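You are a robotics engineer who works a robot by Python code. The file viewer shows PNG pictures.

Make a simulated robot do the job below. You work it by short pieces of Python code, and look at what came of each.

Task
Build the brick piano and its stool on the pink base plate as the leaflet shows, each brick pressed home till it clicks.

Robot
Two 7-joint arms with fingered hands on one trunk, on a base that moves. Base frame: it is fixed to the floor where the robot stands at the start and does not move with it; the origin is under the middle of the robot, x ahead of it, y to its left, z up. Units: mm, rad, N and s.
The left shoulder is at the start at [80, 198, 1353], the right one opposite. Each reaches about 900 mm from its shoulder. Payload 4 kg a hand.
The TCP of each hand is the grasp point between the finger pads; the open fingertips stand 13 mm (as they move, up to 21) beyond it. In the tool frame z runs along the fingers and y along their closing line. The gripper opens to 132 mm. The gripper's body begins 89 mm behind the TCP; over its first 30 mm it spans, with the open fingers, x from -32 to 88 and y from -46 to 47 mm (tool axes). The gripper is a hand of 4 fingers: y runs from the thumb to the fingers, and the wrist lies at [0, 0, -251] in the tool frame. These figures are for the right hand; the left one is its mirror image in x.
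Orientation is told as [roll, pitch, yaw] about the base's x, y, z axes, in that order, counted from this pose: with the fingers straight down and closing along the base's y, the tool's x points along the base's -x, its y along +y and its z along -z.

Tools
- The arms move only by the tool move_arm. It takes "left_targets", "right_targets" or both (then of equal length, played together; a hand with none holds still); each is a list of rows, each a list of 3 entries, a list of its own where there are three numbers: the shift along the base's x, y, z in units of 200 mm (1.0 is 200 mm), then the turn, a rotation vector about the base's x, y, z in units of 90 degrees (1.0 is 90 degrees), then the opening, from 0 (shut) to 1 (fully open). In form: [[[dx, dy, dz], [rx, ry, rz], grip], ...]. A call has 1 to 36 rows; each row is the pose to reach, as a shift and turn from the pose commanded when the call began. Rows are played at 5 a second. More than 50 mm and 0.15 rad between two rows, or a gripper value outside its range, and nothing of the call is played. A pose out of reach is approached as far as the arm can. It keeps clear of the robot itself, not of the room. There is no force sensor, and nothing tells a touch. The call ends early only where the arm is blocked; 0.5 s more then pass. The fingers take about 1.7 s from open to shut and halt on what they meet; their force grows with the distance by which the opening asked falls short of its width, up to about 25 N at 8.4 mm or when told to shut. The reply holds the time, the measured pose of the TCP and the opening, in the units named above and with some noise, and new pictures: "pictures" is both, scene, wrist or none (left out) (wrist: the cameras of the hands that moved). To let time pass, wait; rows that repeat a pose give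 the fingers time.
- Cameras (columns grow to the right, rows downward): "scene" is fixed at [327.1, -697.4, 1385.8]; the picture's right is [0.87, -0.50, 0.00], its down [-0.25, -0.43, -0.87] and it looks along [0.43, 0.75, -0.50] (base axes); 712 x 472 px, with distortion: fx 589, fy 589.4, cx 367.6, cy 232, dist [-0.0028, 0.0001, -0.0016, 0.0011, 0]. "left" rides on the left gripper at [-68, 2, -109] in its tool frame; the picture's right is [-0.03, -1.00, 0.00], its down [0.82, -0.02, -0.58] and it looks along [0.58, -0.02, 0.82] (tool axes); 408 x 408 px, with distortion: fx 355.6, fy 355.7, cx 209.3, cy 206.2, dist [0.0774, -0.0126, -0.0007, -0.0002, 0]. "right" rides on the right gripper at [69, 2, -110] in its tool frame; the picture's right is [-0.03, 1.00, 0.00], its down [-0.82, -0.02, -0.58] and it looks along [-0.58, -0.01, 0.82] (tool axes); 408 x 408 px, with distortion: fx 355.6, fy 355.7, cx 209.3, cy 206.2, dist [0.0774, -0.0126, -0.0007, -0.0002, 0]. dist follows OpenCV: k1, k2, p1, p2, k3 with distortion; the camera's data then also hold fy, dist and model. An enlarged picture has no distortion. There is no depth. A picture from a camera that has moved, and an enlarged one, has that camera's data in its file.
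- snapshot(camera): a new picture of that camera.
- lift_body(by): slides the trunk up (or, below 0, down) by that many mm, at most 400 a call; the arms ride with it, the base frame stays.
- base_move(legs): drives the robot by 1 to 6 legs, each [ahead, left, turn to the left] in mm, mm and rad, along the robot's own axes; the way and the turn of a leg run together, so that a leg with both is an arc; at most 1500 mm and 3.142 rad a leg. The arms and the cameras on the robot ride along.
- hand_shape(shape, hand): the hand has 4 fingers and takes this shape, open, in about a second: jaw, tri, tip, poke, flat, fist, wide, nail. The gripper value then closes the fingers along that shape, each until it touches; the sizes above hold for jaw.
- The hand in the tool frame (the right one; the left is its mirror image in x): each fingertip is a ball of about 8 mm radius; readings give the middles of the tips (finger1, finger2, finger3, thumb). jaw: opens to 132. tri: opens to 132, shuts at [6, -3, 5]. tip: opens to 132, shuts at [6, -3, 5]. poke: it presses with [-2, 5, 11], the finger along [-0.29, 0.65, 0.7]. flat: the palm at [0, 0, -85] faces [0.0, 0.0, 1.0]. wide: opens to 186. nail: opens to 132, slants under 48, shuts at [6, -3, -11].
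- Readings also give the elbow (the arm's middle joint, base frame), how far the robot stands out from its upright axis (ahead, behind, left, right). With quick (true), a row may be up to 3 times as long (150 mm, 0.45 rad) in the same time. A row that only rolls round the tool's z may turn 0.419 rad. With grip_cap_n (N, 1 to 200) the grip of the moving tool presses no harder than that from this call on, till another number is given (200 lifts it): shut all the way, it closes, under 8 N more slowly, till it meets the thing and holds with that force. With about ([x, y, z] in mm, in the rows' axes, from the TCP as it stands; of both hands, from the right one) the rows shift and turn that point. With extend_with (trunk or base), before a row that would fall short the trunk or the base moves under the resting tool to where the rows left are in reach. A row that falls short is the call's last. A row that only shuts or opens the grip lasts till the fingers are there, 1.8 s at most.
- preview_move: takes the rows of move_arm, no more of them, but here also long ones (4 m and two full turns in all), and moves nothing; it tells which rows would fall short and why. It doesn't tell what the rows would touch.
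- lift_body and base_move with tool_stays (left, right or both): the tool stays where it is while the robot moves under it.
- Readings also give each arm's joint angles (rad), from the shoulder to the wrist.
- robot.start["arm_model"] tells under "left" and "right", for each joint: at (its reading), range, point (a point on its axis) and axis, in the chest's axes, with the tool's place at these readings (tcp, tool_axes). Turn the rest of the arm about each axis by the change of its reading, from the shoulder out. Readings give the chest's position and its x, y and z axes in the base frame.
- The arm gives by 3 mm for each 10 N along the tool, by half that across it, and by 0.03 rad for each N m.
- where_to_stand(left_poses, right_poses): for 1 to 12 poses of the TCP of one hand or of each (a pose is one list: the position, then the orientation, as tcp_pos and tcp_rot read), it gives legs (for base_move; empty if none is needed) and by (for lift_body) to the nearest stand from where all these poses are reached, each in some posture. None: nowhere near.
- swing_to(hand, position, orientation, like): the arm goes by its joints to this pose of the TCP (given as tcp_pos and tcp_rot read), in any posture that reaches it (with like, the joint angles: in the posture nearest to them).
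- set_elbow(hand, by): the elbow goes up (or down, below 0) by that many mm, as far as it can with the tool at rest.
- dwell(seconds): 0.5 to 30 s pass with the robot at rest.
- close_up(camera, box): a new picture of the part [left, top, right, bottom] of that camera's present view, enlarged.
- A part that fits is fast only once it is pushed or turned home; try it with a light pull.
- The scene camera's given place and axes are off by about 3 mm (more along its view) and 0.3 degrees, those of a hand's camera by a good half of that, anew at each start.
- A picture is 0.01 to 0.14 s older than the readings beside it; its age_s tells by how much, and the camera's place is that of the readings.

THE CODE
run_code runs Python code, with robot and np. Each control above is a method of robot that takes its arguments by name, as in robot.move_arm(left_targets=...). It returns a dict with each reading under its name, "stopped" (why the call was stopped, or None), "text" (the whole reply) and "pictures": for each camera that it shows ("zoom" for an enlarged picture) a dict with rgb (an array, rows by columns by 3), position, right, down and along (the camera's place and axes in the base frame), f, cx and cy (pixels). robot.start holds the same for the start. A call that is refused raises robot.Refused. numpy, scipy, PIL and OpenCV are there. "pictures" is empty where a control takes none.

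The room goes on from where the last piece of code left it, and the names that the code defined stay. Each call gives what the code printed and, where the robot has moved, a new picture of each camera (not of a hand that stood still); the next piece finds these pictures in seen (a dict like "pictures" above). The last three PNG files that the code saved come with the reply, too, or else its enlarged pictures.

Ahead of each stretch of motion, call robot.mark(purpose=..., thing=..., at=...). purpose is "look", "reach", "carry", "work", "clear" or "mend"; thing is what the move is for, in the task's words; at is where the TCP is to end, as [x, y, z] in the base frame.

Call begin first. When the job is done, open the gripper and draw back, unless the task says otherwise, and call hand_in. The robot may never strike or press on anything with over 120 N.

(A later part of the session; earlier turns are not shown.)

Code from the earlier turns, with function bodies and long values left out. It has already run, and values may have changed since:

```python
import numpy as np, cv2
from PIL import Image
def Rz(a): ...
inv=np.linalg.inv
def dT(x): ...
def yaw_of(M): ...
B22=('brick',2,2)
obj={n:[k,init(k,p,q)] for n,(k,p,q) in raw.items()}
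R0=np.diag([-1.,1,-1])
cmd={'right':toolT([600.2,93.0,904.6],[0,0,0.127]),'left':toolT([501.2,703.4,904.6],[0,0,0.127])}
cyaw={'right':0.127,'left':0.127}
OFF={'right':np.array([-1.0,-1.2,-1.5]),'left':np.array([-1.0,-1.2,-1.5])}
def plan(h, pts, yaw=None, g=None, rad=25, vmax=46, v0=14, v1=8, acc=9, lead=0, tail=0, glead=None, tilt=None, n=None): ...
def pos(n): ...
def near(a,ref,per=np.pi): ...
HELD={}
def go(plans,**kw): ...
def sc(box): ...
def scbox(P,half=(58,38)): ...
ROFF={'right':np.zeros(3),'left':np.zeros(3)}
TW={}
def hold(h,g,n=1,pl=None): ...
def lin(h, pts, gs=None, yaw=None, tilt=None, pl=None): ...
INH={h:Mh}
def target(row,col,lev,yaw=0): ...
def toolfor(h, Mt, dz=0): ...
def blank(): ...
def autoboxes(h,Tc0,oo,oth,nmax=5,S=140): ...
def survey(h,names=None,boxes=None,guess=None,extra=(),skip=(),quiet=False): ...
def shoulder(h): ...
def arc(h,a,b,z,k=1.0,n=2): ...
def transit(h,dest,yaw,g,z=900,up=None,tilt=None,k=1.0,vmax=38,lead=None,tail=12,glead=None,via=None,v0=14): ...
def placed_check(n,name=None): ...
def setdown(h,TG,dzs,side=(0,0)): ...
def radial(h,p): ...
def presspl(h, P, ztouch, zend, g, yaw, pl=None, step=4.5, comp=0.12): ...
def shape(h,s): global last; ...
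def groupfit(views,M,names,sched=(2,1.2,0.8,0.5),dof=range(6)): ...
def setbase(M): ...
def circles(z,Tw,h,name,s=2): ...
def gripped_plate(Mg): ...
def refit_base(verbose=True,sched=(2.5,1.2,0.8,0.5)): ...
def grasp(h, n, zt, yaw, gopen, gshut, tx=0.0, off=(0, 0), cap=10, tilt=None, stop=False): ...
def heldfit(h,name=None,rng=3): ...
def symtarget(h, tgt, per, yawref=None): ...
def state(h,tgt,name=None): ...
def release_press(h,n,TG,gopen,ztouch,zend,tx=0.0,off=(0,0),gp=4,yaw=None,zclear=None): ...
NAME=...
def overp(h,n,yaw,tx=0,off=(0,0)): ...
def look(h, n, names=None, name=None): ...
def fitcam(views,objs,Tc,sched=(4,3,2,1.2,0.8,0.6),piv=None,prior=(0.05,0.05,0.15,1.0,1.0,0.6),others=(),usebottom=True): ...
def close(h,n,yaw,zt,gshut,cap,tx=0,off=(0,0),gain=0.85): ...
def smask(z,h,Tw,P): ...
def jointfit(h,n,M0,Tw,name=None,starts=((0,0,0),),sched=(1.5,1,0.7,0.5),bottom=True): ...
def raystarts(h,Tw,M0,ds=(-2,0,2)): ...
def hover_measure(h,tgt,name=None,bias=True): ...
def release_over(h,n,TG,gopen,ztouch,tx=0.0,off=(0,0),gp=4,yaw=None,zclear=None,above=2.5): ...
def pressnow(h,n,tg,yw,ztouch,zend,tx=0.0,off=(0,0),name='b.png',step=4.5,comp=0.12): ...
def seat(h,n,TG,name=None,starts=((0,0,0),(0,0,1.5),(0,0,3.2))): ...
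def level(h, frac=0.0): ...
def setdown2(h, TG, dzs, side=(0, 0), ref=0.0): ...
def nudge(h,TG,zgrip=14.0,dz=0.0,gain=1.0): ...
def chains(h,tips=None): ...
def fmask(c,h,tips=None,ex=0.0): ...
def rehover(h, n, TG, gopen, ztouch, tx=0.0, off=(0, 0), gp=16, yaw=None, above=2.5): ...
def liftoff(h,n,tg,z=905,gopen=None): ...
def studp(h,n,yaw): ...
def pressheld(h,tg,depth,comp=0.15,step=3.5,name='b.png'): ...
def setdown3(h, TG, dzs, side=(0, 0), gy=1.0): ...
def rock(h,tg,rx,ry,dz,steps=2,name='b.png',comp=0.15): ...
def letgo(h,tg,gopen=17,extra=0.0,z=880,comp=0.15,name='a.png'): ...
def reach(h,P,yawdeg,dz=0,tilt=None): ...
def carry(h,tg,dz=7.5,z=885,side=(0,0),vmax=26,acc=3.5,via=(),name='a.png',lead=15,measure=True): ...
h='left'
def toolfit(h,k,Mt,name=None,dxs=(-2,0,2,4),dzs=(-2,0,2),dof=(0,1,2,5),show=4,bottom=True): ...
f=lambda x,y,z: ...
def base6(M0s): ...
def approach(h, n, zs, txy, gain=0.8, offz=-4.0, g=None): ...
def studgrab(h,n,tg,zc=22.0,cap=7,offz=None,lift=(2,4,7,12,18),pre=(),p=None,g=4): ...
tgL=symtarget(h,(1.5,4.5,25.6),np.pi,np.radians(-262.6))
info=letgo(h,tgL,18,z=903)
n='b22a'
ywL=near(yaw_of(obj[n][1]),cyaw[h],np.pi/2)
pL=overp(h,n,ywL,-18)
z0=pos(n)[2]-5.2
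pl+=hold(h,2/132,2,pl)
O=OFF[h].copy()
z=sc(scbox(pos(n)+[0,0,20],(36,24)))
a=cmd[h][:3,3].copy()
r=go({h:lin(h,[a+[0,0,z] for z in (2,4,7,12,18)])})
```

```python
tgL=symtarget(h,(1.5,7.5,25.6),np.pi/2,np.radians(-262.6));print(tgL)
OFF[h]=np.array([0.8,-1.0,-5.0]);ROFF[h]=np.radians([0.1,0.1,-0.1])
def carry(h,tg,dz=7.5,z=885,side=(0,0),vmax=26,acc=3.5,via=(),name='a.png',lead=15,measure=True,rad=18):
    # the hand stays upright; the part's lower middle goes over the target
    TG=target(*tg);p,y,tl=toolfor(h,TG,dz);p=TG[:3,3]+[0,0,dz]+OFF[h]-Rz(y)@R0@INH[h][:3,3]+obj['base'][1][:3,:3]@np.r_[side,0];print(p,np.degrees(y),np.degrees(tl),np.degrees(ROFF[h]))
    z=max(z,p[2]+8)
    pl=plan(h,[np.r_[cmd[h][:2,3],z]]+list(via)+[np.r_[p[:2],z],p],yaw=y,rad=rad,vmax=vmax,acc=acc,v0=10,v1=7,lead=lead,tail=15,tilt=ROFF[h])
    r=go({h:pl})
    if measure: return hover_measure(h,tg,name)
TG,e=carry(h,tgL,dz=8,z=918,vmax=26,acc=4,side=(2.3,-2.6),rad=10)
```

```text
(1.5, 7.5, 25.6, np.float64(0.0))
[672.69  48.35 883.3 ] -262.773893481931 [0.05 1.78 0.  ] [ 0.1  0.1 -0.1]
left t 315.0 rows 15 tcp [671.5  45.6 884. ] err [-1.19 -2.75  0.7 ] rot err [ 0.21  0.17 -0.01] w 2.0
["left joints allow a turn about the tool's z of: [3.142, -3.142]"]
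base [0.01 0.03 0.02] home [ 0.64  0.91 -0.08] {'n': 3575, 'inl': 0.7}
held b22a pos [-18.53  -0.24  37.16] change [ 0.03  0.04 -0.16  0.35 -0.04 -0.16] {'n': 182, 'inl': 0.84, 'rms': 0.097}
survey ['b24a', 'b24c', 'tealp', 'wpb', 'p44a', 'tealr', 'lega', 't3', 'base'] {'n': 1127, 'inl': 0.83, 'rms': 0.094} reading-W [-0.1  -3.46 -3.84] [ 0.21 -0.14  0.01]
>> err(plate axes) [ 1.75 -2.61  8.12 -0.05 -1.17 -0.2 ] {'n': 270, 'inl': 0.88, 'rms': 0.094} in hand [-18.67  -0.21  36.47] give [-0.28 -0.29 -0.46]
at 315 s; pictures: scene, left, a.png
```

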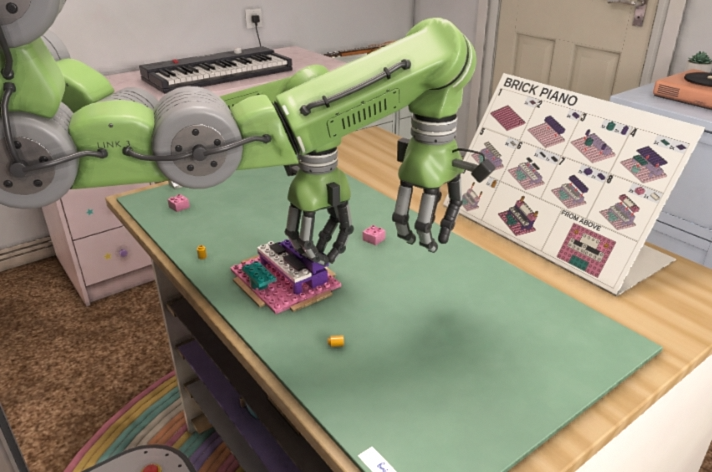

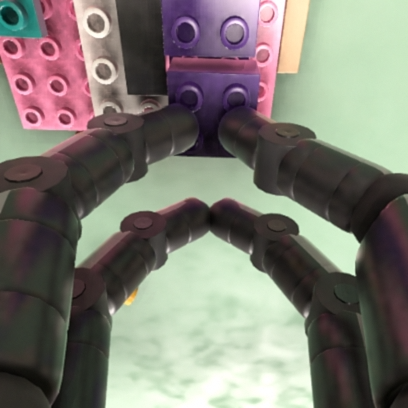

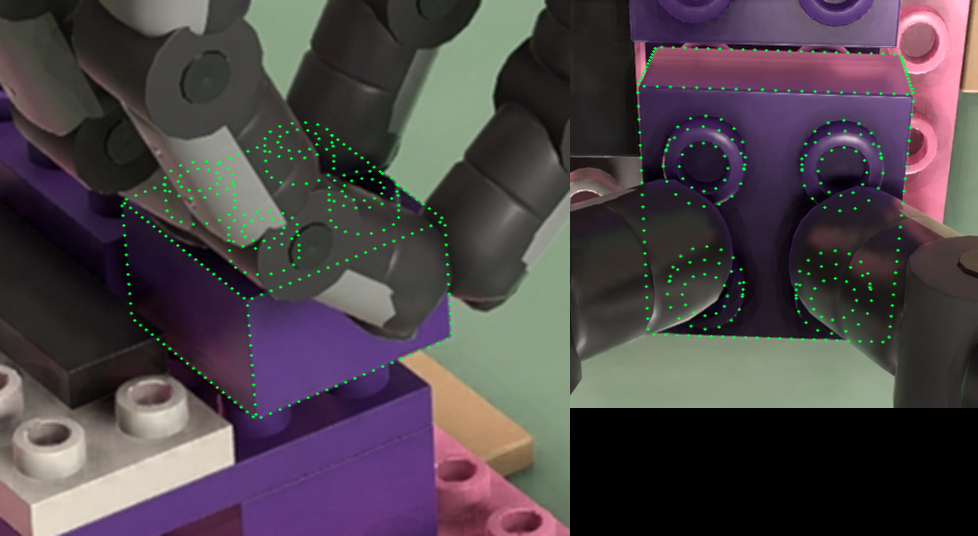

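```python
r=go({h:setdown3(h,TG,[7.2,5.6,4.2,2.8,2.0])});print(r[h+'_fingertips'])
TG,e=hover_measure(h,tgL,'a.png',bias=False)
```

```text
left t 316.2 rows 5 tcp [669.2  48.4 880.3] err [-1.48 -2.33  3.12] rot err [-0.06  0.02  0.19] w 2.0
["left joints allow a turn about the tool's z of: [3.142, -3.142]"]
[[-17.6, 13.9, 5.4], [18.4, 7.1, 3.9], [17.3, -6.0, 4.8], [-18.2, -9.3, 6.9]]
base [ 0.01 -0.01  0.01] home [ 0.65  0.91 -0.08] {'n': 3575, 'inl': 0.7}
held b22a pos [-19.53   0.04  36.5 ] change [-0.25  0.86 -0.03  2.51  0.77  0.04] {'n': 178, 'inl': 0.73, 'rms': 0.094}
survey ['b24a', 'b24c', 'tealp', 'wpb', 'p44a', 'tealr', 'lega', 't3', 'base'] {'n': 1193, 'inl': 0.88, 'rms': 0.085} reading-W [-0.61 -2.81 -3.15] [ 0.15 -0.06  0.08]
>> err(plate axes) [ 0.03  0.35  3.58  1.97 -0.63  0.33] {'n': 209, 'inl': 0.84, 'rms': 0.085} in hand [-19.42   0.    36.53] give [ 0.21 -0.23  1.72]
at 316 s; pictures: scene, left, a.png
```

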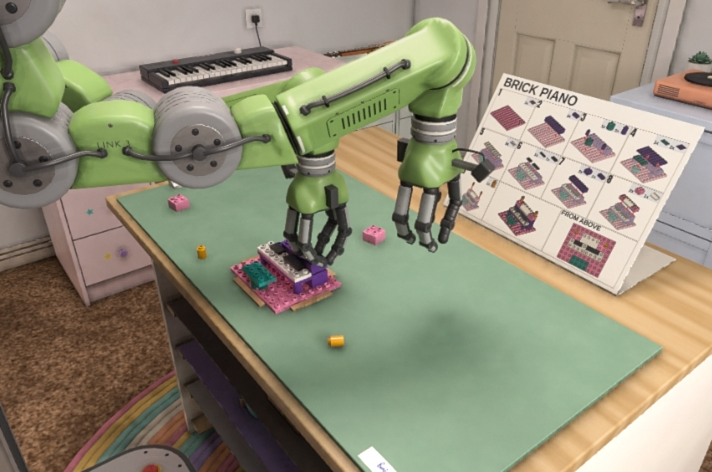

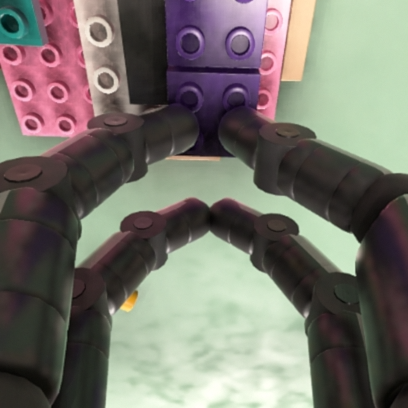

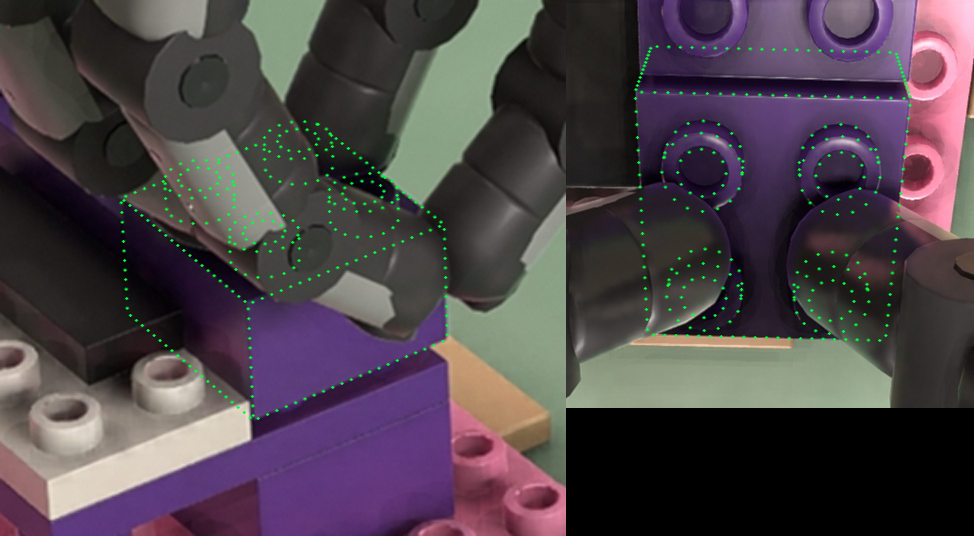

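```python
robot.mark(purpose='work',thing=NAME[n],at=[float(v) for v in cmd[h][:3,3]-[0,0,3]])
e=rock(h,tgL,-0.7,0.0,13,steps=4,comp=0.15)
```

```text
left t 317.2 rows 4 tcp [670.2  49.1 874.5] err [ 1.01 -3.13 10.32] rot err [ 0.19 -0.47  0.31] w 2.3
["left joints allow a turn about the tool's z of: [3.142, -2.967]"]
[[-17.6, 13.9, 5.4], [17.5, 6.6, 4.2], [18.5, -5.1, 4.1], [-18.7, -8.5, 5.0]]
base [ 0.01 -0.04 -0.01] home [ 0.66  0.87 -0.09] {'n': 3575, 'inl': 0.68}
survey ['b24a', 'b24c', 'tealp', 'wpb', 'p44a', 'tealr', 'lega', 't3', 'base'] {'n': 1393, 'inl': 0.83, 'rms': 0.09} reading-W [ 0.05 -2.69 -4.25] [ 0.31 -0.09  0.1 ]
>> seat b22a [-0.11  0.31  0.1   0.72  0.43  0.23] {'n': 173, 'inl': 0.87, 'rms': 0.087}  give [ 2.04 -1.14 10.03] force ~33 N  TCP [  0.6  -18.44  35.45]
at 317 s; pictures: scene, left, b.png
```

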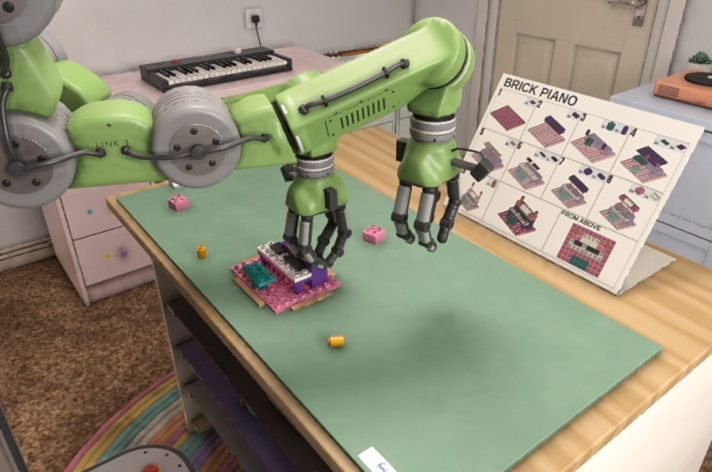

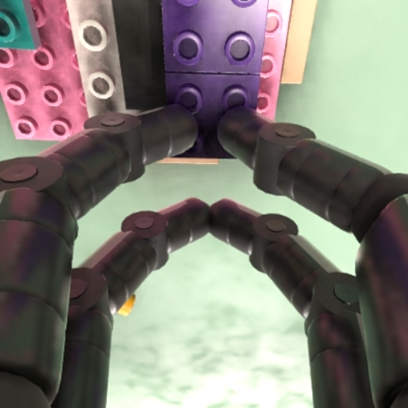

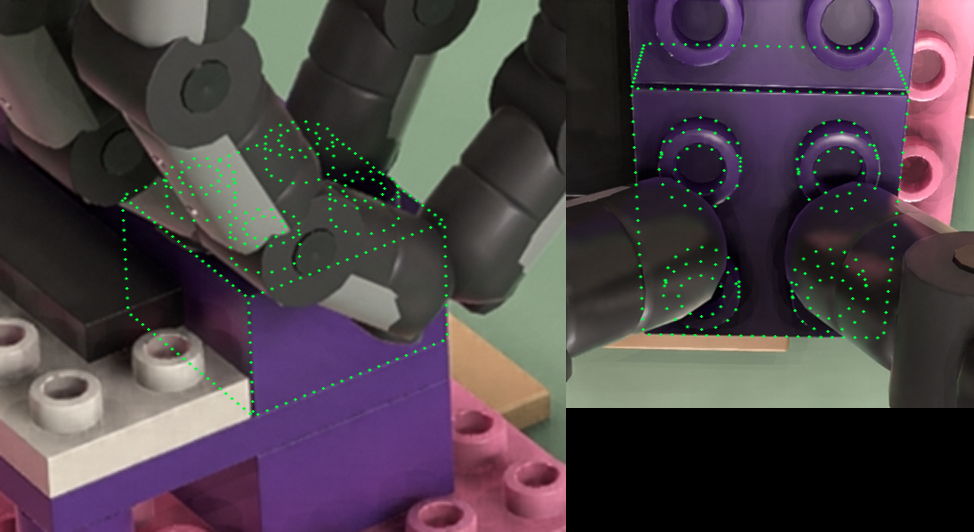

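```python
info=letgo(h,tgL,18,extra=2,z=905)
assert info['inl']>0.55
n='b22b';ywL=near(yaw_of(obj[n][1]),cyaw[h],np.pi/2);print(np.degrees(ywL))
OFF[h]=np.array([0.6,-1.8,-5.0])
pL=overp(h,n,ywL,18);print(reach(h,pL+[0,0,33],np.degrees(ywL)))
robot.mark(purpose='reach',thing=NAME[n],at=[float(v) for v in pL+[0,0,35]])
r=go({h:transit(h,pL+[0,0,44],ywL,14.5/132,z=907,vmax=36,via=[])},grip_cap_n=6)
look(h,n,name='b.png')
```

```text
left t 320.1 rows 9 tcp [669.1  49.  906.7] err [-2.13 -2.09  1.7 ] rot err [ 0.01 -0.16  0.13] w 18.7
["left joints allow a turn about the tool's z of: [3.142, -3.316]"]
base [ 0.3  -0.25  0.18] home [0.96 0.62 0.09] {'n': 3640, 'inl': 0.76}
check b22a [-0.03 -0.65  0.23] {'n': 258, 'inl': 0.79, 'rms': 0.101}
-275.21132413591914
(True, 'every row is in reach\nleft fingertips at the last pose, as now bent (base frame): [[829.0, 498.0, 836.0], [825.0, 462.0, 836.0], [859.0, 459.0, 836.0], [863.0, 496.0, 836.0]]')
left t 324.3 rows 17 tcp [844.1 479.7 851.6] err [-1.52 -0.49  1.2 ] rot err [-0.02  0.08  0.1 ] w 15.3
["left joints allow a turn about the tool's z of: [2.094, -3.84]"]
survey ['b22b'] {'n': 194, 'inl': 0.82, 'rms': 0.094} reading-W [-1.22 -1.22 -5.46] [ 0.1  -0.02  0.02]
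look b22b [ 0.01 -0.02  0.01] {'n': 194, 'inl': 0.84, 'rms': 0.087} in tool [16.9   0.59 45.69] OFF [ 0.3  -0.73 -6.66] [ 0.12 -0.1  -0.08]
at 324 s; pictures: scene, left, a.png, b.png
```

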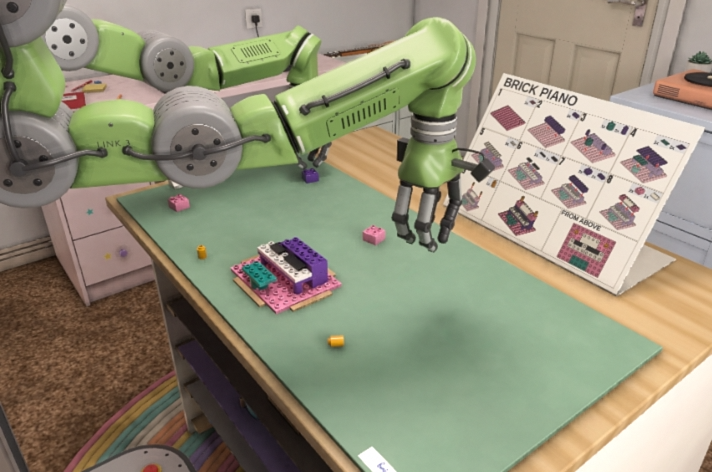

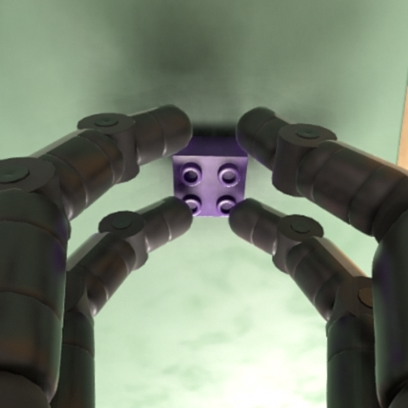

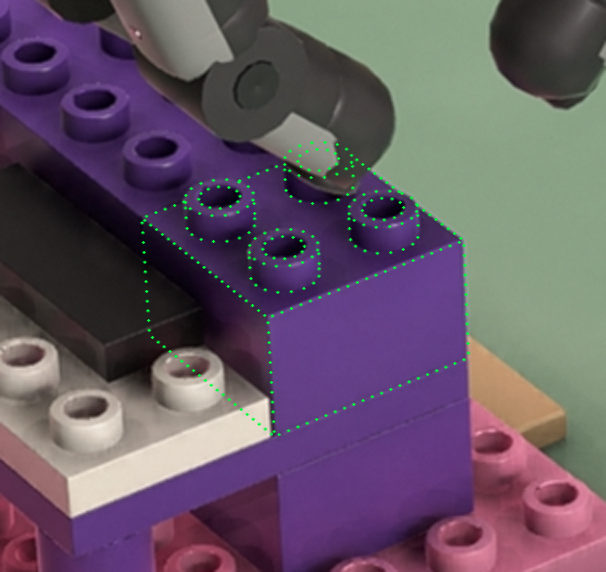

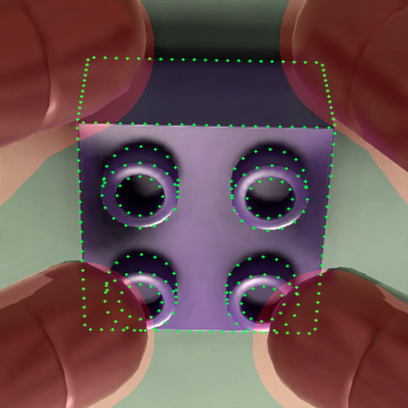

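```python
def notchgrab(h,n,tx,at,offz,gain=0.7,cap=6,zt=35.4):
    v=(inv(TW[h])@obj[n][1])[:3,3];d=TW[h][:3,:3]@np.r_[v[:2]-np.array([tx,-0.2]),0];d[2]=0
    a=cmd[h][:3,3]+d*gain;z0=pos(n)[2]+offz
    pl=lin(h,[np.r_[a[:2],z0+z] for z in (41,37.5,zt)]);pl+=hold(h,2/132,2,pl)
    r=go({h:pl},grip_cap_n=cap);print(r[h+'_fingertips'])
    t=np.array(r[h+'_fingertips']);k=np.abs(t[:,0]-tx)<6;w=np.ptp(t[k,1]);print('pair width',w);assert 19<w<29
    HELD[h]=n;INH[h]=inv(TW[h])@obj[n][1];INH[h][:3,3]=[tx,0,37.2];a=cmd[h][:3,3].copy()
    robot.mark(purpose='carry',thing=NAME[n],at=[float(v) for v in at])
    r=go({h:lin(h,[a+[0,0,z] for z in (2,4,7,12,18)])});print(r[h+'_fingertips'])
    INH[h]=toolfit(h,obj[n][0],INH[h],'a.png',dxs=(-1.5,0,1.5),dzs=(-1.5,0,1.5),dof=range(6),show=2)
notchgrab(h,n,18,target(1.5,1.5,25.6)[:3,3]+[-2,18,34],-5.8)
```

```text
left t 326.4 rows 5 tcp [845.  478.5 845. ] err [-0.14 -2.5   4.  ] rot err [-0.02  0.08  0.1 ] w 1.9
["left joints allow a turn about the tool's z of: [2.094, -3.84]"]
[[-17.7, 5.1, 4.9], [18.1, 11.8, 4.6], [18.2, -12.1, 4.9], [-19.0, -5.6, 4.6]]
pair width 23.9
left t 327.8 rows 5 tcp [843.6 480.1 861.2] err [-1.54 -0.9   2.2 ] rot err [-0.02  0.08  0.1 ] w 1.4
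["left joints allow a turn about the tool's z of: [2.094, -3.84]"]
[[-17.7, 5.1, 4.9], [18.1, 11.8, 4.6], [18.2, -12.1, 4.9], [-19.0, -5.6, 4.6]]
[18.9   0.11 37.02] [ 0.  0. -1.] {'n': 113, 'inl': 0.82, 'rms': 0.07}
[18.91  0.12 37.03] [ 0.  0. -1.] {'n': 113, 'inl': 0.82, 'rms': 0.071}
at 328 s; pictures: scene, left, a.png
```

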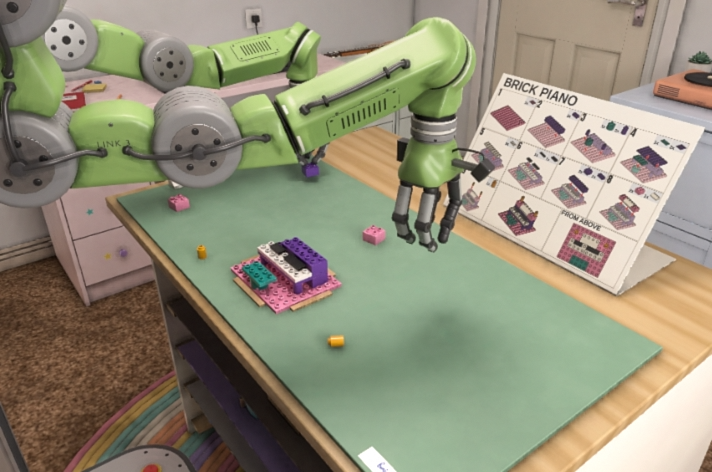

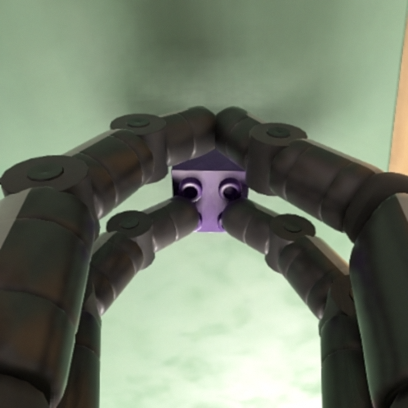

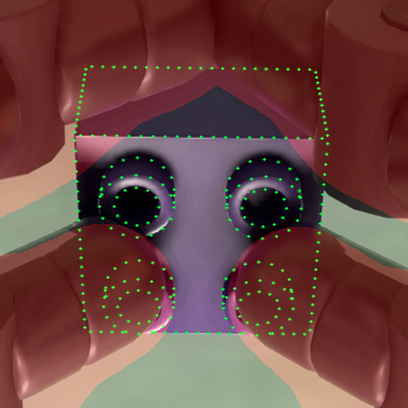

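```python
tgL=symtarget(h,(1.5,1.5,25.6),np.pi/2,np.radians(-262.6));print(tgL)
OFF[h]=np.array([0.8,-1.2,-5.2]);ROFF[h]=np.radians([0.1,0.1,-0.1])
TG,e=carry(h,tgL,dz=8,z=903,vmax=30,acc=4,side=(2.3,2.8),rad=12)
```

```text
(1.5, 1.5, 25.6, np.float64(0.0))
[655.62 185.74 883.13] -263.11541566685645 [-0.17  0.11 -0.  ] [ 0.1  0.1 -0.1]
left t 332.5 rows 19 tcp [653.2 185.  885.6] err [-2.42 -0.74  2.47] rot err [0.1  0.15 0.1 ] w 1.4
["left joints allow a turn about the tool's z of: [2.793, -3.665]"]
base [-0.03  0.   -0.01] home [0.93 0.62 0.08] {'n': 3640, 'inl': 0.85}
held b22b pos [17.91  0.4  35.2 ] change [-0.27  1.    1.82 -0.57  0.67 -0.29] {'n': 113, 'inl': 0.86, 'rms': 0.089}
survey ['b24b', 'b24c', 'tealp', 'wpa', 'wpb', 'p44a', 'p44b', 'tealr', 'legb', 't2', 't3', 'base'] {'n': 1347, 'inl': 0.84, 'rms': 0.077} reading-W [-0.73 -2.11 -2.87] [ 0.27 -0.15 -0.  ]
>> err(plate axes) [ 1.36  3.11  9.01 -1.25 -0.06 -0.43] {'n': 321, 'inl': 0.74, 'rms': 0.111} in hand [18.87 -0.04 36.17] give [-0.89  0.17  0.14]
at 333 s; pictures: scene, left, a.png
```

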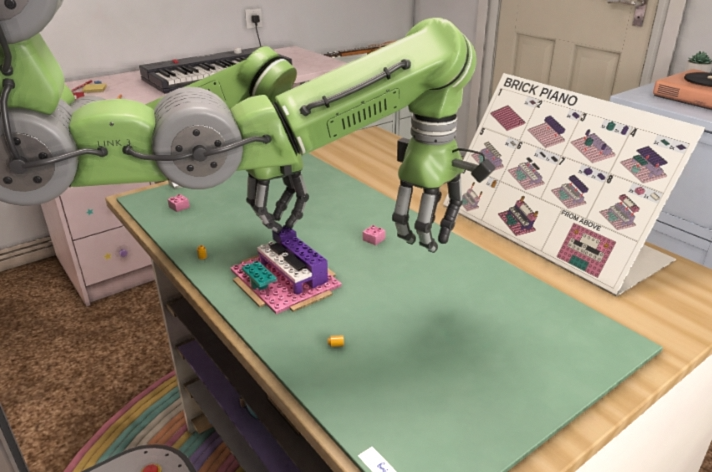

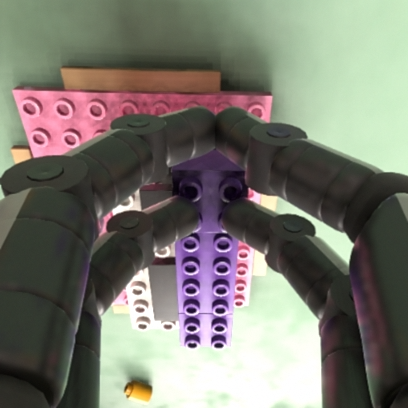

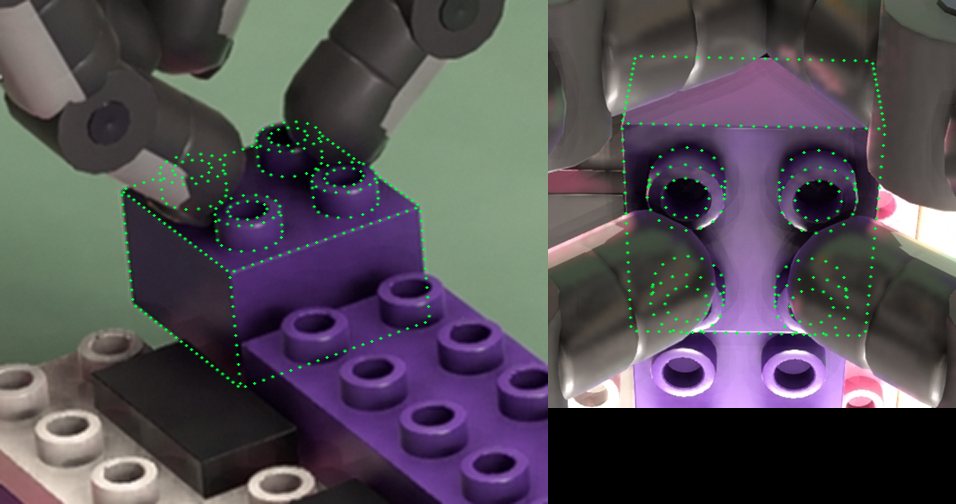

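```python
r=go({h:setdown3(h,TG,[7.6,5.8,4.3,2.9,2.0],side=(0,0.3))});print(r[h+'_fingertips'])
TG,e=hover_measure(h,tgL,'a.png',bias=False)
```

```text
left t 333.6 rows 5 tcp [652.7 182.2 879.8] err [-1.82 -0.35  3.68] rot err [-0.17  0.01  0.02] w 1.4
["left joints allow a turn about the tool's z of: [2.793, -3.665]"]
[[-17.7, 5.1, 4.9], [18.1, 11.8, 4.6], [18.2, -12.1, 4.9], [-19.0, -5.6, 4.6]]
base [ 0.   -0.01 -0.  ] home [0.93 0.61 0.08] {'n': 3641, 'inl': 0.85}
held b22b pos [17.54  0.61 35.01] change [-0.64  1.31  1.19  1.93  1.95 -0.06] {'n': 112, 'inl': 0.84, 'rms': 0.091}
survey ['b24a', 'b24b', 'b24c', 'tealp', 'wpa', 'wpb', 'p44a', 'p44b', 'tealr', 'legb', 'b22a', 't2', 't3', 'base'] {'n': 1883, 'inl': 0.92, 'rms': 0.074} reading-W [-1.15 -1.14 -3.45] [ 0.19 -0.06  0.05]
>> err(plate axes) [ 0.84 -0.34  3.89  0.02  0.65  0.28] {'n': 302, 'inl': 0.79, 'rms': 0.108} in hand [18.47  0.14 36.13] give [ 1.02 -0.58  1.79]
at 334 s; pictures: scene, left, a.png
```

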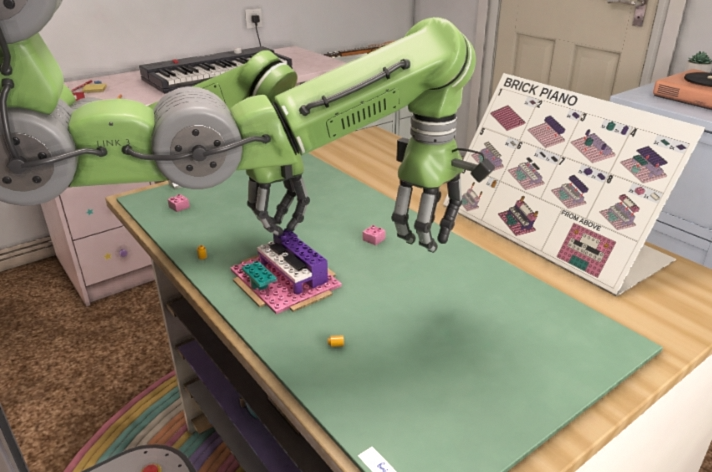

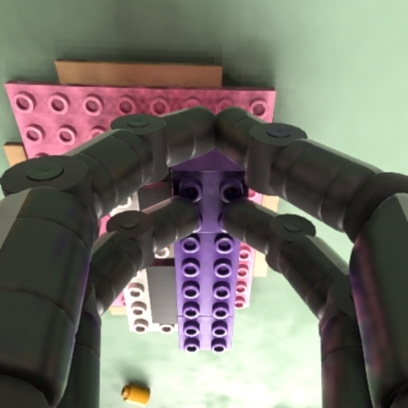

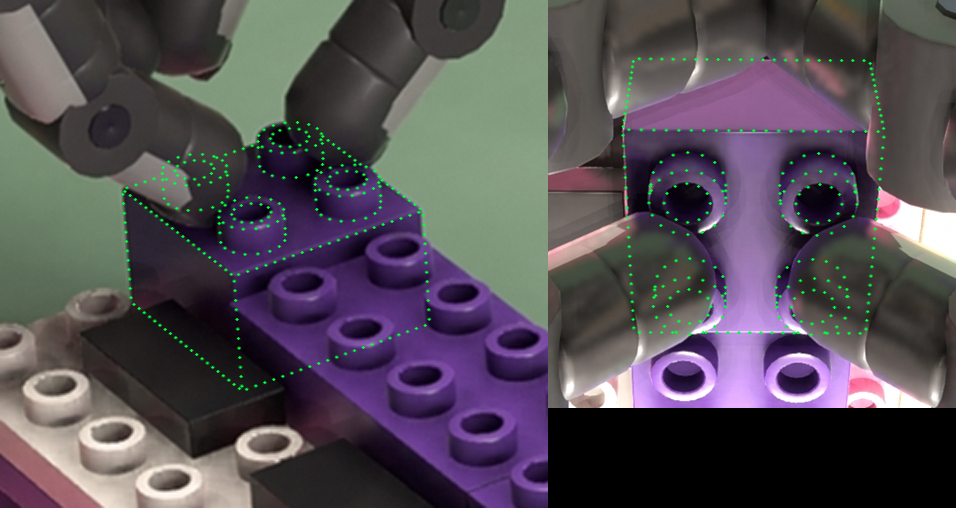

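```python
a=cmd[h][:3,3].copy();ux=obj['base'][1][:3,0];uy=obj['base'][1][:3,1]
r=go({h:lin(h,[a-ux*1.1+[0,0,1.2]+uy*0.2,a-ux*1.2+uy*0.2])})
TG,e=hover_measure(h,tgL,'a.png',bias=False)
```

```text
left t 334.4 rows 2 tcp [652.2 180.9 879.8] err [-1.11 -1.69  3.68] rot err [-0.17  0.01  0.02] w 1.4
["left joints allow a turn about the tool's z of: [2.793, -3.665]"]
base [ 0.03  0.01 -0.03] home [0.96 0.61 0.05] {'n': 3641, 'inl': 0.85}
held b22b pos [18.55  0.4  36.45] change [-0.26 -0.07 -0.32  0.14  0.53 -0.24] {'n': 111, 'inl': 0.85, 'rms': 0.089}
survey ['b24a', 'b24b', 'b24c', 'tealp', 'wpa', 'wpb', 'p44a', 'p44b', 'tealr', 'legb', 'b22a', 't2', 't3', 'base'] {'n': 2016, 'inl': 0.91, 'rms': 0.077} reading-W [-1.06 -2.4  -2.7 ] [ 0.21 -0.05  0.08]
>> err(plate axes) [-0.   -0.23  3.04  0.2   1.04  0.07] {'n': 297, 'inl': 0.78, 'rms': 0.113} in hand [18.38  0.34 36.25] give [ 1.64 -0.66  1.04]
at 334 s; pictures: scene, a.png
```

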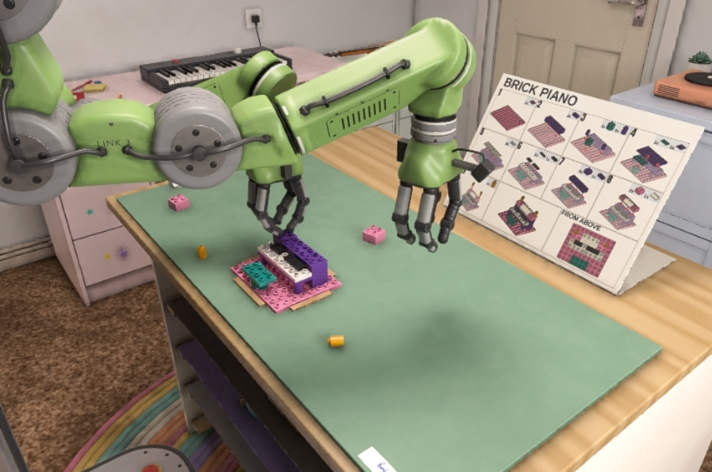

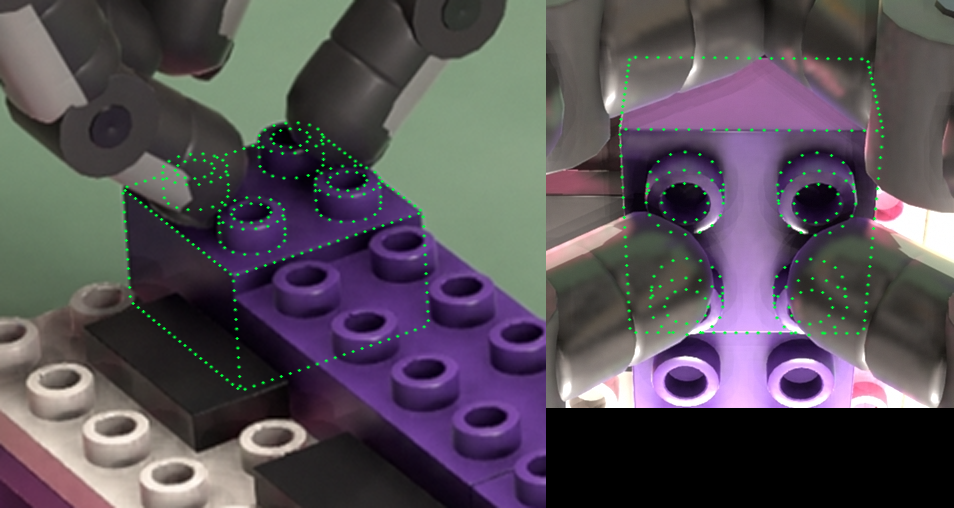

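```python
robot.mark(purpose='work',thing=NAME[n],at=[float(v) for v in cmd[h][:3,3]-[0,0,3]])
e=rock(h,tgL,0.7,0.0,14,steps=4,comp=0.1)
```

```text
left t 335.5 rows 4 tcp [651.5 181.7 874.6] err [-0.61 -1.37 12.48] rot err [-0.85 -0.66 -0.1 ] w 2.7
["left joints allow a turn about the tool's z of: [2.793, -3.665]"]
[[-17.7, 5.1, 4.9], [18.0, 13.0, 4.6], [18.2, -12.1, 4.9], [-19.0, -5.6, 4.6]]
base [-0.   -0.03 -0.  ] home [0.95 0.58 0.04] {'n': 3641, 'inl': 0.85}
survey ['b24a', 'b24b', 'b24c', 'tealp', 'wpa', 'wpb', 'p44a', 'p44b', 'tealr', 'legb', 'b22a', 't2', 't3', 'base'] {'n': 2218, 'inl': 0.93, 'rms': 0.075} reading-W [-1.99 -1.65 -2.78] [ 0.23 -0.15 -0.01]
>> seat b22b [-0.06 -0.11 -0.08 -0.02  0.09 -0.22] {'n': 271, 'inl': 0.77, 'rms': 0.096}  give [ 3.06 -1.09  9.92] force ~33 N  TCP [ 0.79 18.38 34.08]
at 335 s; pictures: scene, left, b.png
```

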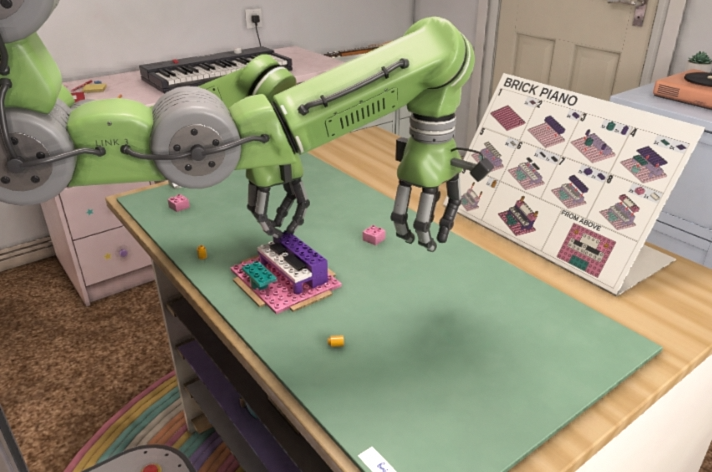

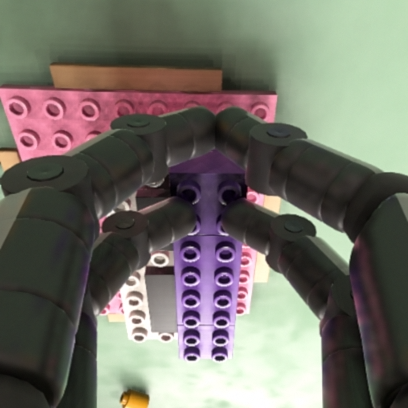

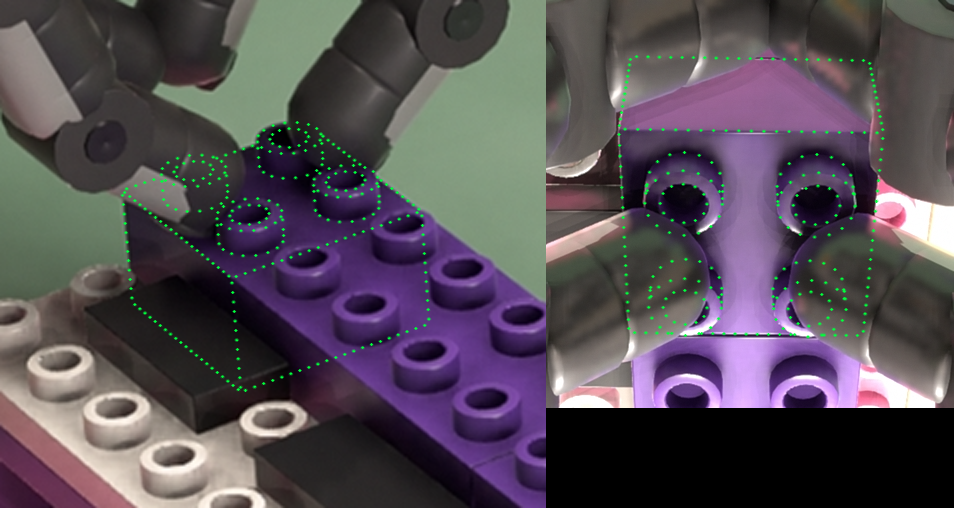

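```python
info=letgo(h,tgL,18,extra=2,z=903)
assert info['inl']>0.55
n='slope';ywL=near(yaw_of(obj[n][1]),cyaw[h],2*np.pi);print(np.degrees(ywL))
OFF[h]=np.array([0.2,-1.6,-4.6])
pL=overp(h,n,ywL,-12);print(reach(h,pL+[0,0,33],np.degrees(ywL)))
robot.mark(purpose='reach',thing=NAME[n],at=[float(v) for v in pL+[0,0,35]])
r=go({h:transit(h,pL+[0,0,45],ywL,14/132,z=905,vmax=36)},grip_cap_n=6)
look(h,n,name='b.png')
```

```text
left t 338.2 rows 9 tcp [653.5 181.1 905.1] err [-1.67 -0.88  2.1 ] rot err [-0.08  0.02 -0.09] w 16.4
["left joints allow a turn about the tool's z of: [2.793, -3.665]"]
base [ 0.12 -0.21 -0.12] home [ 1.07  0.38 -0.08] {'n': 3836, 'inl': 0.85}
check b22b [-0.1  -0.2  -0.02] {'n': 232, 'inl': 0.8, 'rms': 0.093}
-259.60560542742905
(True, 'every row is in reach\nleft fingertips at the last pose, as now bent (base frame): [[565.0, 593.0, 836.0], [570.0, 557.0, 835.0], [605.0, 563.0, 835.0], [597.0, 600.0, 836.0]]')
left t 341.6 rows 16 tcp [583.8 577.6 854.8] err [-1.66 -1.66  3.  ] rot err [ 0.03 -0.13  0.2 ] w 13.8
["left joints allow a turn about the tool's z of: [1.92, -4.538]"]
survey ['pinkb', 'slope'] {'n': 346, 'inl': 0.92, 'rms': 0.059} reading-W [-1.37 -2.57 -2.66] [ 0.17 -0.04  0.03]
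look slope [-0.02 -0.01  0.07] {'n': 370, 'inl': 0.91, 'rms': 0.083} in tool [-12.68   0.07  46.06] OFF [ 0.29 -0.9  -5.66] [ 0.15  0.08 -0.17]
at 342 s; pictures: scene, left, a.png, b.png
```

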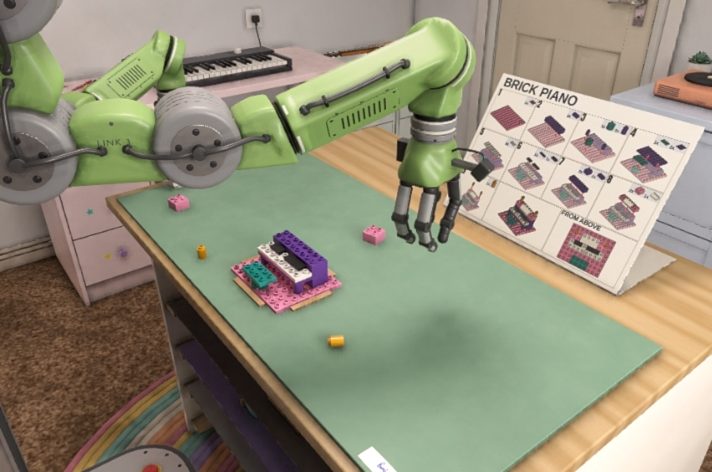

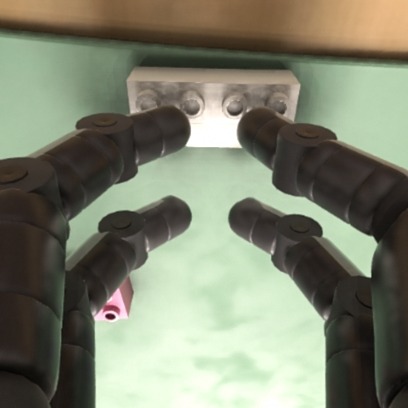

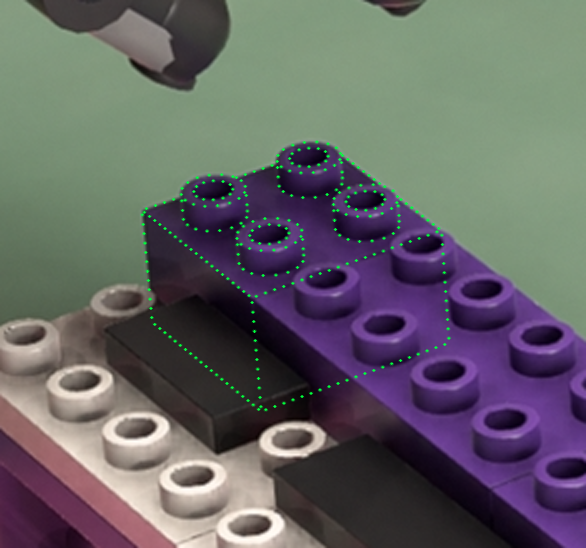

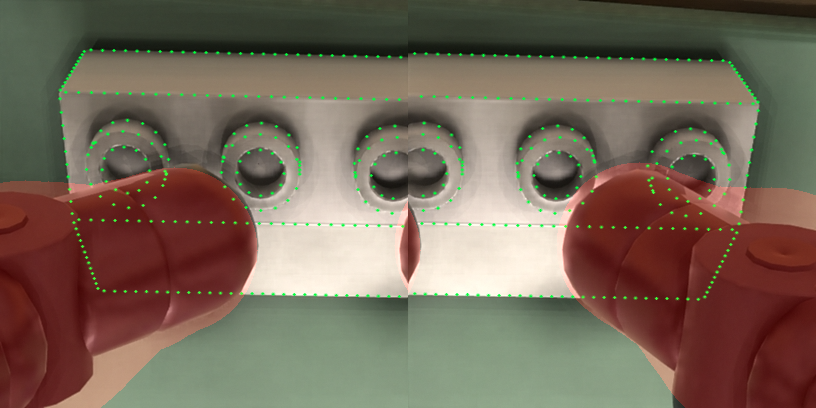

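```python
v=approach(h,n,(42,38.3),(-12.2,-0.1),gain=0.5,offz=-5.3);blank()
```

```text
left t 342.4 rows 2 tcp [584.1 578.  846.1] err [-1.24 -1.48  1.7 ] rot err [ 0.03 -0.13  0.2 ] w 13.8
["left joints allow a turn about the tool's z of: [1.92, -4.538]"]
[[-18.5, 16.4, 4.7], [17.4, 15.0, 5.6], [18.5, -15.3, 5.8], [-19.4, -16.0, 5.6]]
survey ['pinkb', 'slope'] {'n': 334, 'inl': 0.91, 'rms': 0.049} reading-W [-1.26 -2.35 -4.02] [ 0.11 -0.04  0.06]
look slope [-0.01  0.    0.01] {'n': 334, 'inl': 0.89, 'rms': 0.088} in tool [-12.48   0.26  38.72] OFF [-0.02 -0.87 -5.72] [ 0.08  0.09 -0.15]
at 342 s; pictures: scene, left
```

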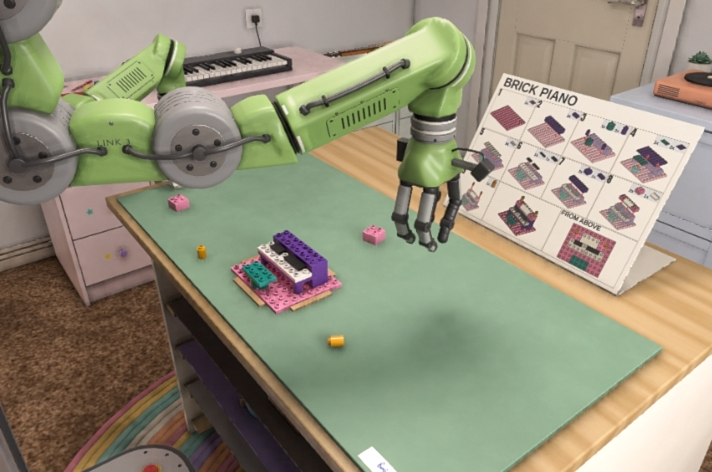

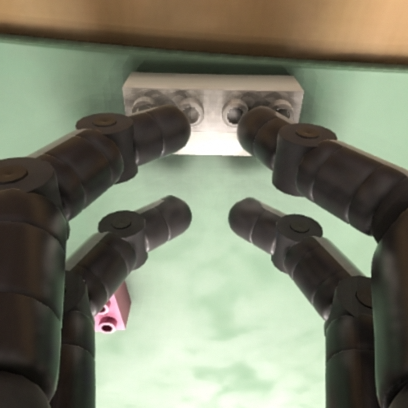

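```python
a=cmd[h][:3,3].copy()
pl=lin(h,[a-[0,0,2.0],a-[0,0,3.4]]);pl+=hold(h,3/132,2,pl)
r=go({h:pl},grip_cap_n=6);print(r[h+'_fingertips'])
t=np.array(r[h+'_fingertips']);assert t[0,1]-t[3,1]>20
HELD[h]=n;INH[h]=inv(TW[h])@obj[n][1];INH[h][2,3]=37.2;a=cmd[h][:3,3].copy()
robot.mark(purpose='carry',thing=NAME[n],at=[float(v) for v in target(1.5,4.5,44.8)[:3,3]+[-12,-2,34]])
r=go({h:lin(h,[a+[0,0,z] for z in (2,4,7,12,18)])});print(r[h+'_fingertips'])
INH[h]=toolfit(h,obj[n][0],INH[h],'a.png',dxs=(-1.5,0,1.5),dzs=(-1.5,0,1.5),dof=range(6),show=3)
```

```text
left t 344.0 rows 4 tcp [584.7 578.7 844.8] err [-0.64 -0.78  3.8 ] rot err [0.34 0.04 0.2 ] w 5.1
["left joints allow a turn about the tool's z of: [1.92, -4.538]"]
[[-18.1, 14.3, 5.5], [18.1, 5.6, 4.5], [17.4, -5.8, 4.3], [-18.5, -11.1, 5.0]]
left t 345.5 rows 5 tcp [583.8 578.8 860.9] err [-1.54 -0.68  1.9 ] rot err [ 0.13 -0.05  0.26] w 4.0
["left joints allow a turn about the tool's z of: [1.92, -4.712]"]
[[-17.4, 13.2, 5.6], [18.1, 5.6, 4.5], [17.3, -7.1, 4.3], [-19.2, -11.7, 6.1]]
[-12.56  -0.49  38.04] [ 0.03 -0.   -1.  ] {'n': 275, 'inl': 0.93, 'rms': 0.057}
[-12.56  -0.49  38.04] [ 0.03 -0.   -1.  ] {'n': 276, 'inl': 0.92, 'rms': 0.055}
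[-12.56  -0.49  38.03] [ 0.03 -0.   -1.  ] {'n': 275, 'inl': 0.92, 'rms': 0.056}
at 345 s; pictures: scene, left, a.png
```

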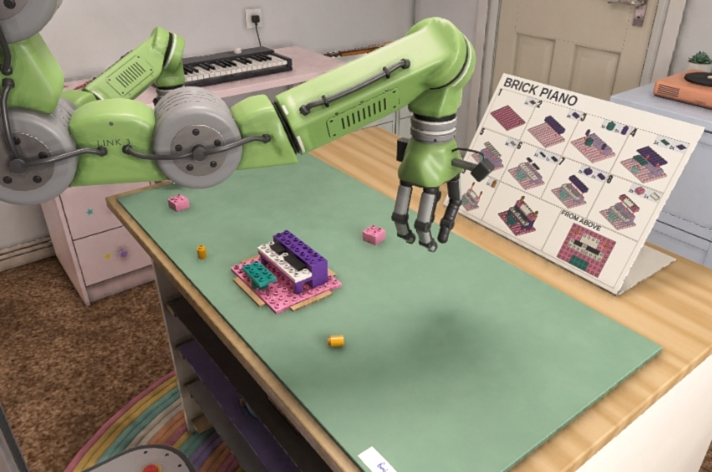

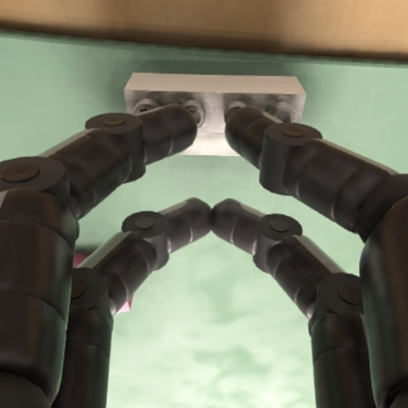

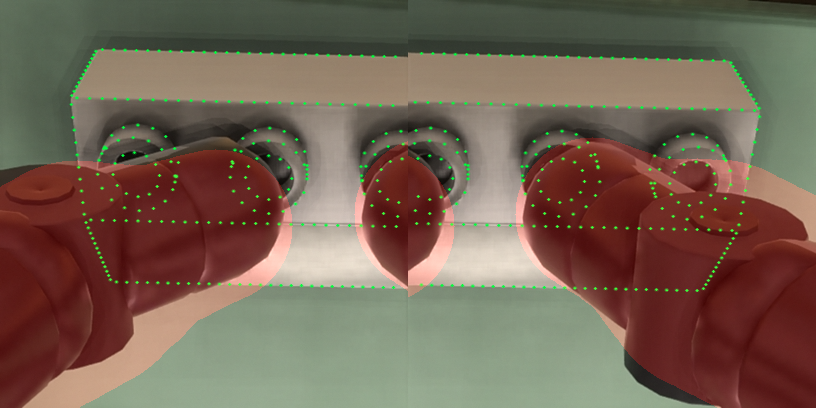

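```python
tgL=(1.5,4.5,44.8,0.0)
OFF[h]=np.array([0.8,-1.2,-5.2]);ROFF[h]=np.radians([0.1,0.1,-0.1])
cy=cyaw[h];print(np.degrees(toolfor(h,target(*tgL))[1]))
TG,e=carry(h,tgL,dz=8,z=915,vmax=30,acc=4,rad=22,via=[[650,370,915]])
```

```text
-352.6537562873939
[649.8  114.85 903.34] -352.6537562873939 [-0.35  1.77 -0.  ] [ 0.1  0.1 -0.1]
left t 350.6 rows 23 tcp [648.3 113.5 904.9] err [-1.5  -1.35  1.56] rot err [-0.06  0.02  0.26] w 5.0
["left joints allow a turn about the tool's z of: [1.396, -5.061]"]
base [ 0.01 -0.05 -0.01] home [ 1.08  0.32 -0.09] {'n': 3836, 'inl': 0.73}
held slope pos [-14.05  -0.25  38.12] change [ 1.49  0.24 -0.13  0.12 -3.14  0.11] {'n': 286, 'inl': 0.92, 'rms': 0.055}
survey ['b24a', 'b24b', 'b24c', 'tealp', 'wpa', 'wpb', 'p44a', 'p44b', 'tealr', 'lega', 'legb', 'b22a', 'b22b', 't2', 't3', 'base'] {'n': 2631, 'inl': 0.88, 'rms': 0.101} reading-W [-0.26 -2.36 -3.92] [-0.11 -0.17  0.01]
>> err(plate axes) [ 0.81  0.28  8.03  0.57 -4.58  0.17] {'n': 550, 'inl': 0.78, 'rms': 0.084} in hand [-14.01  -0.29  38.22] give [-0.44 -0.2   0.28]
at 351 s; pictures: scene, left, a.png
```

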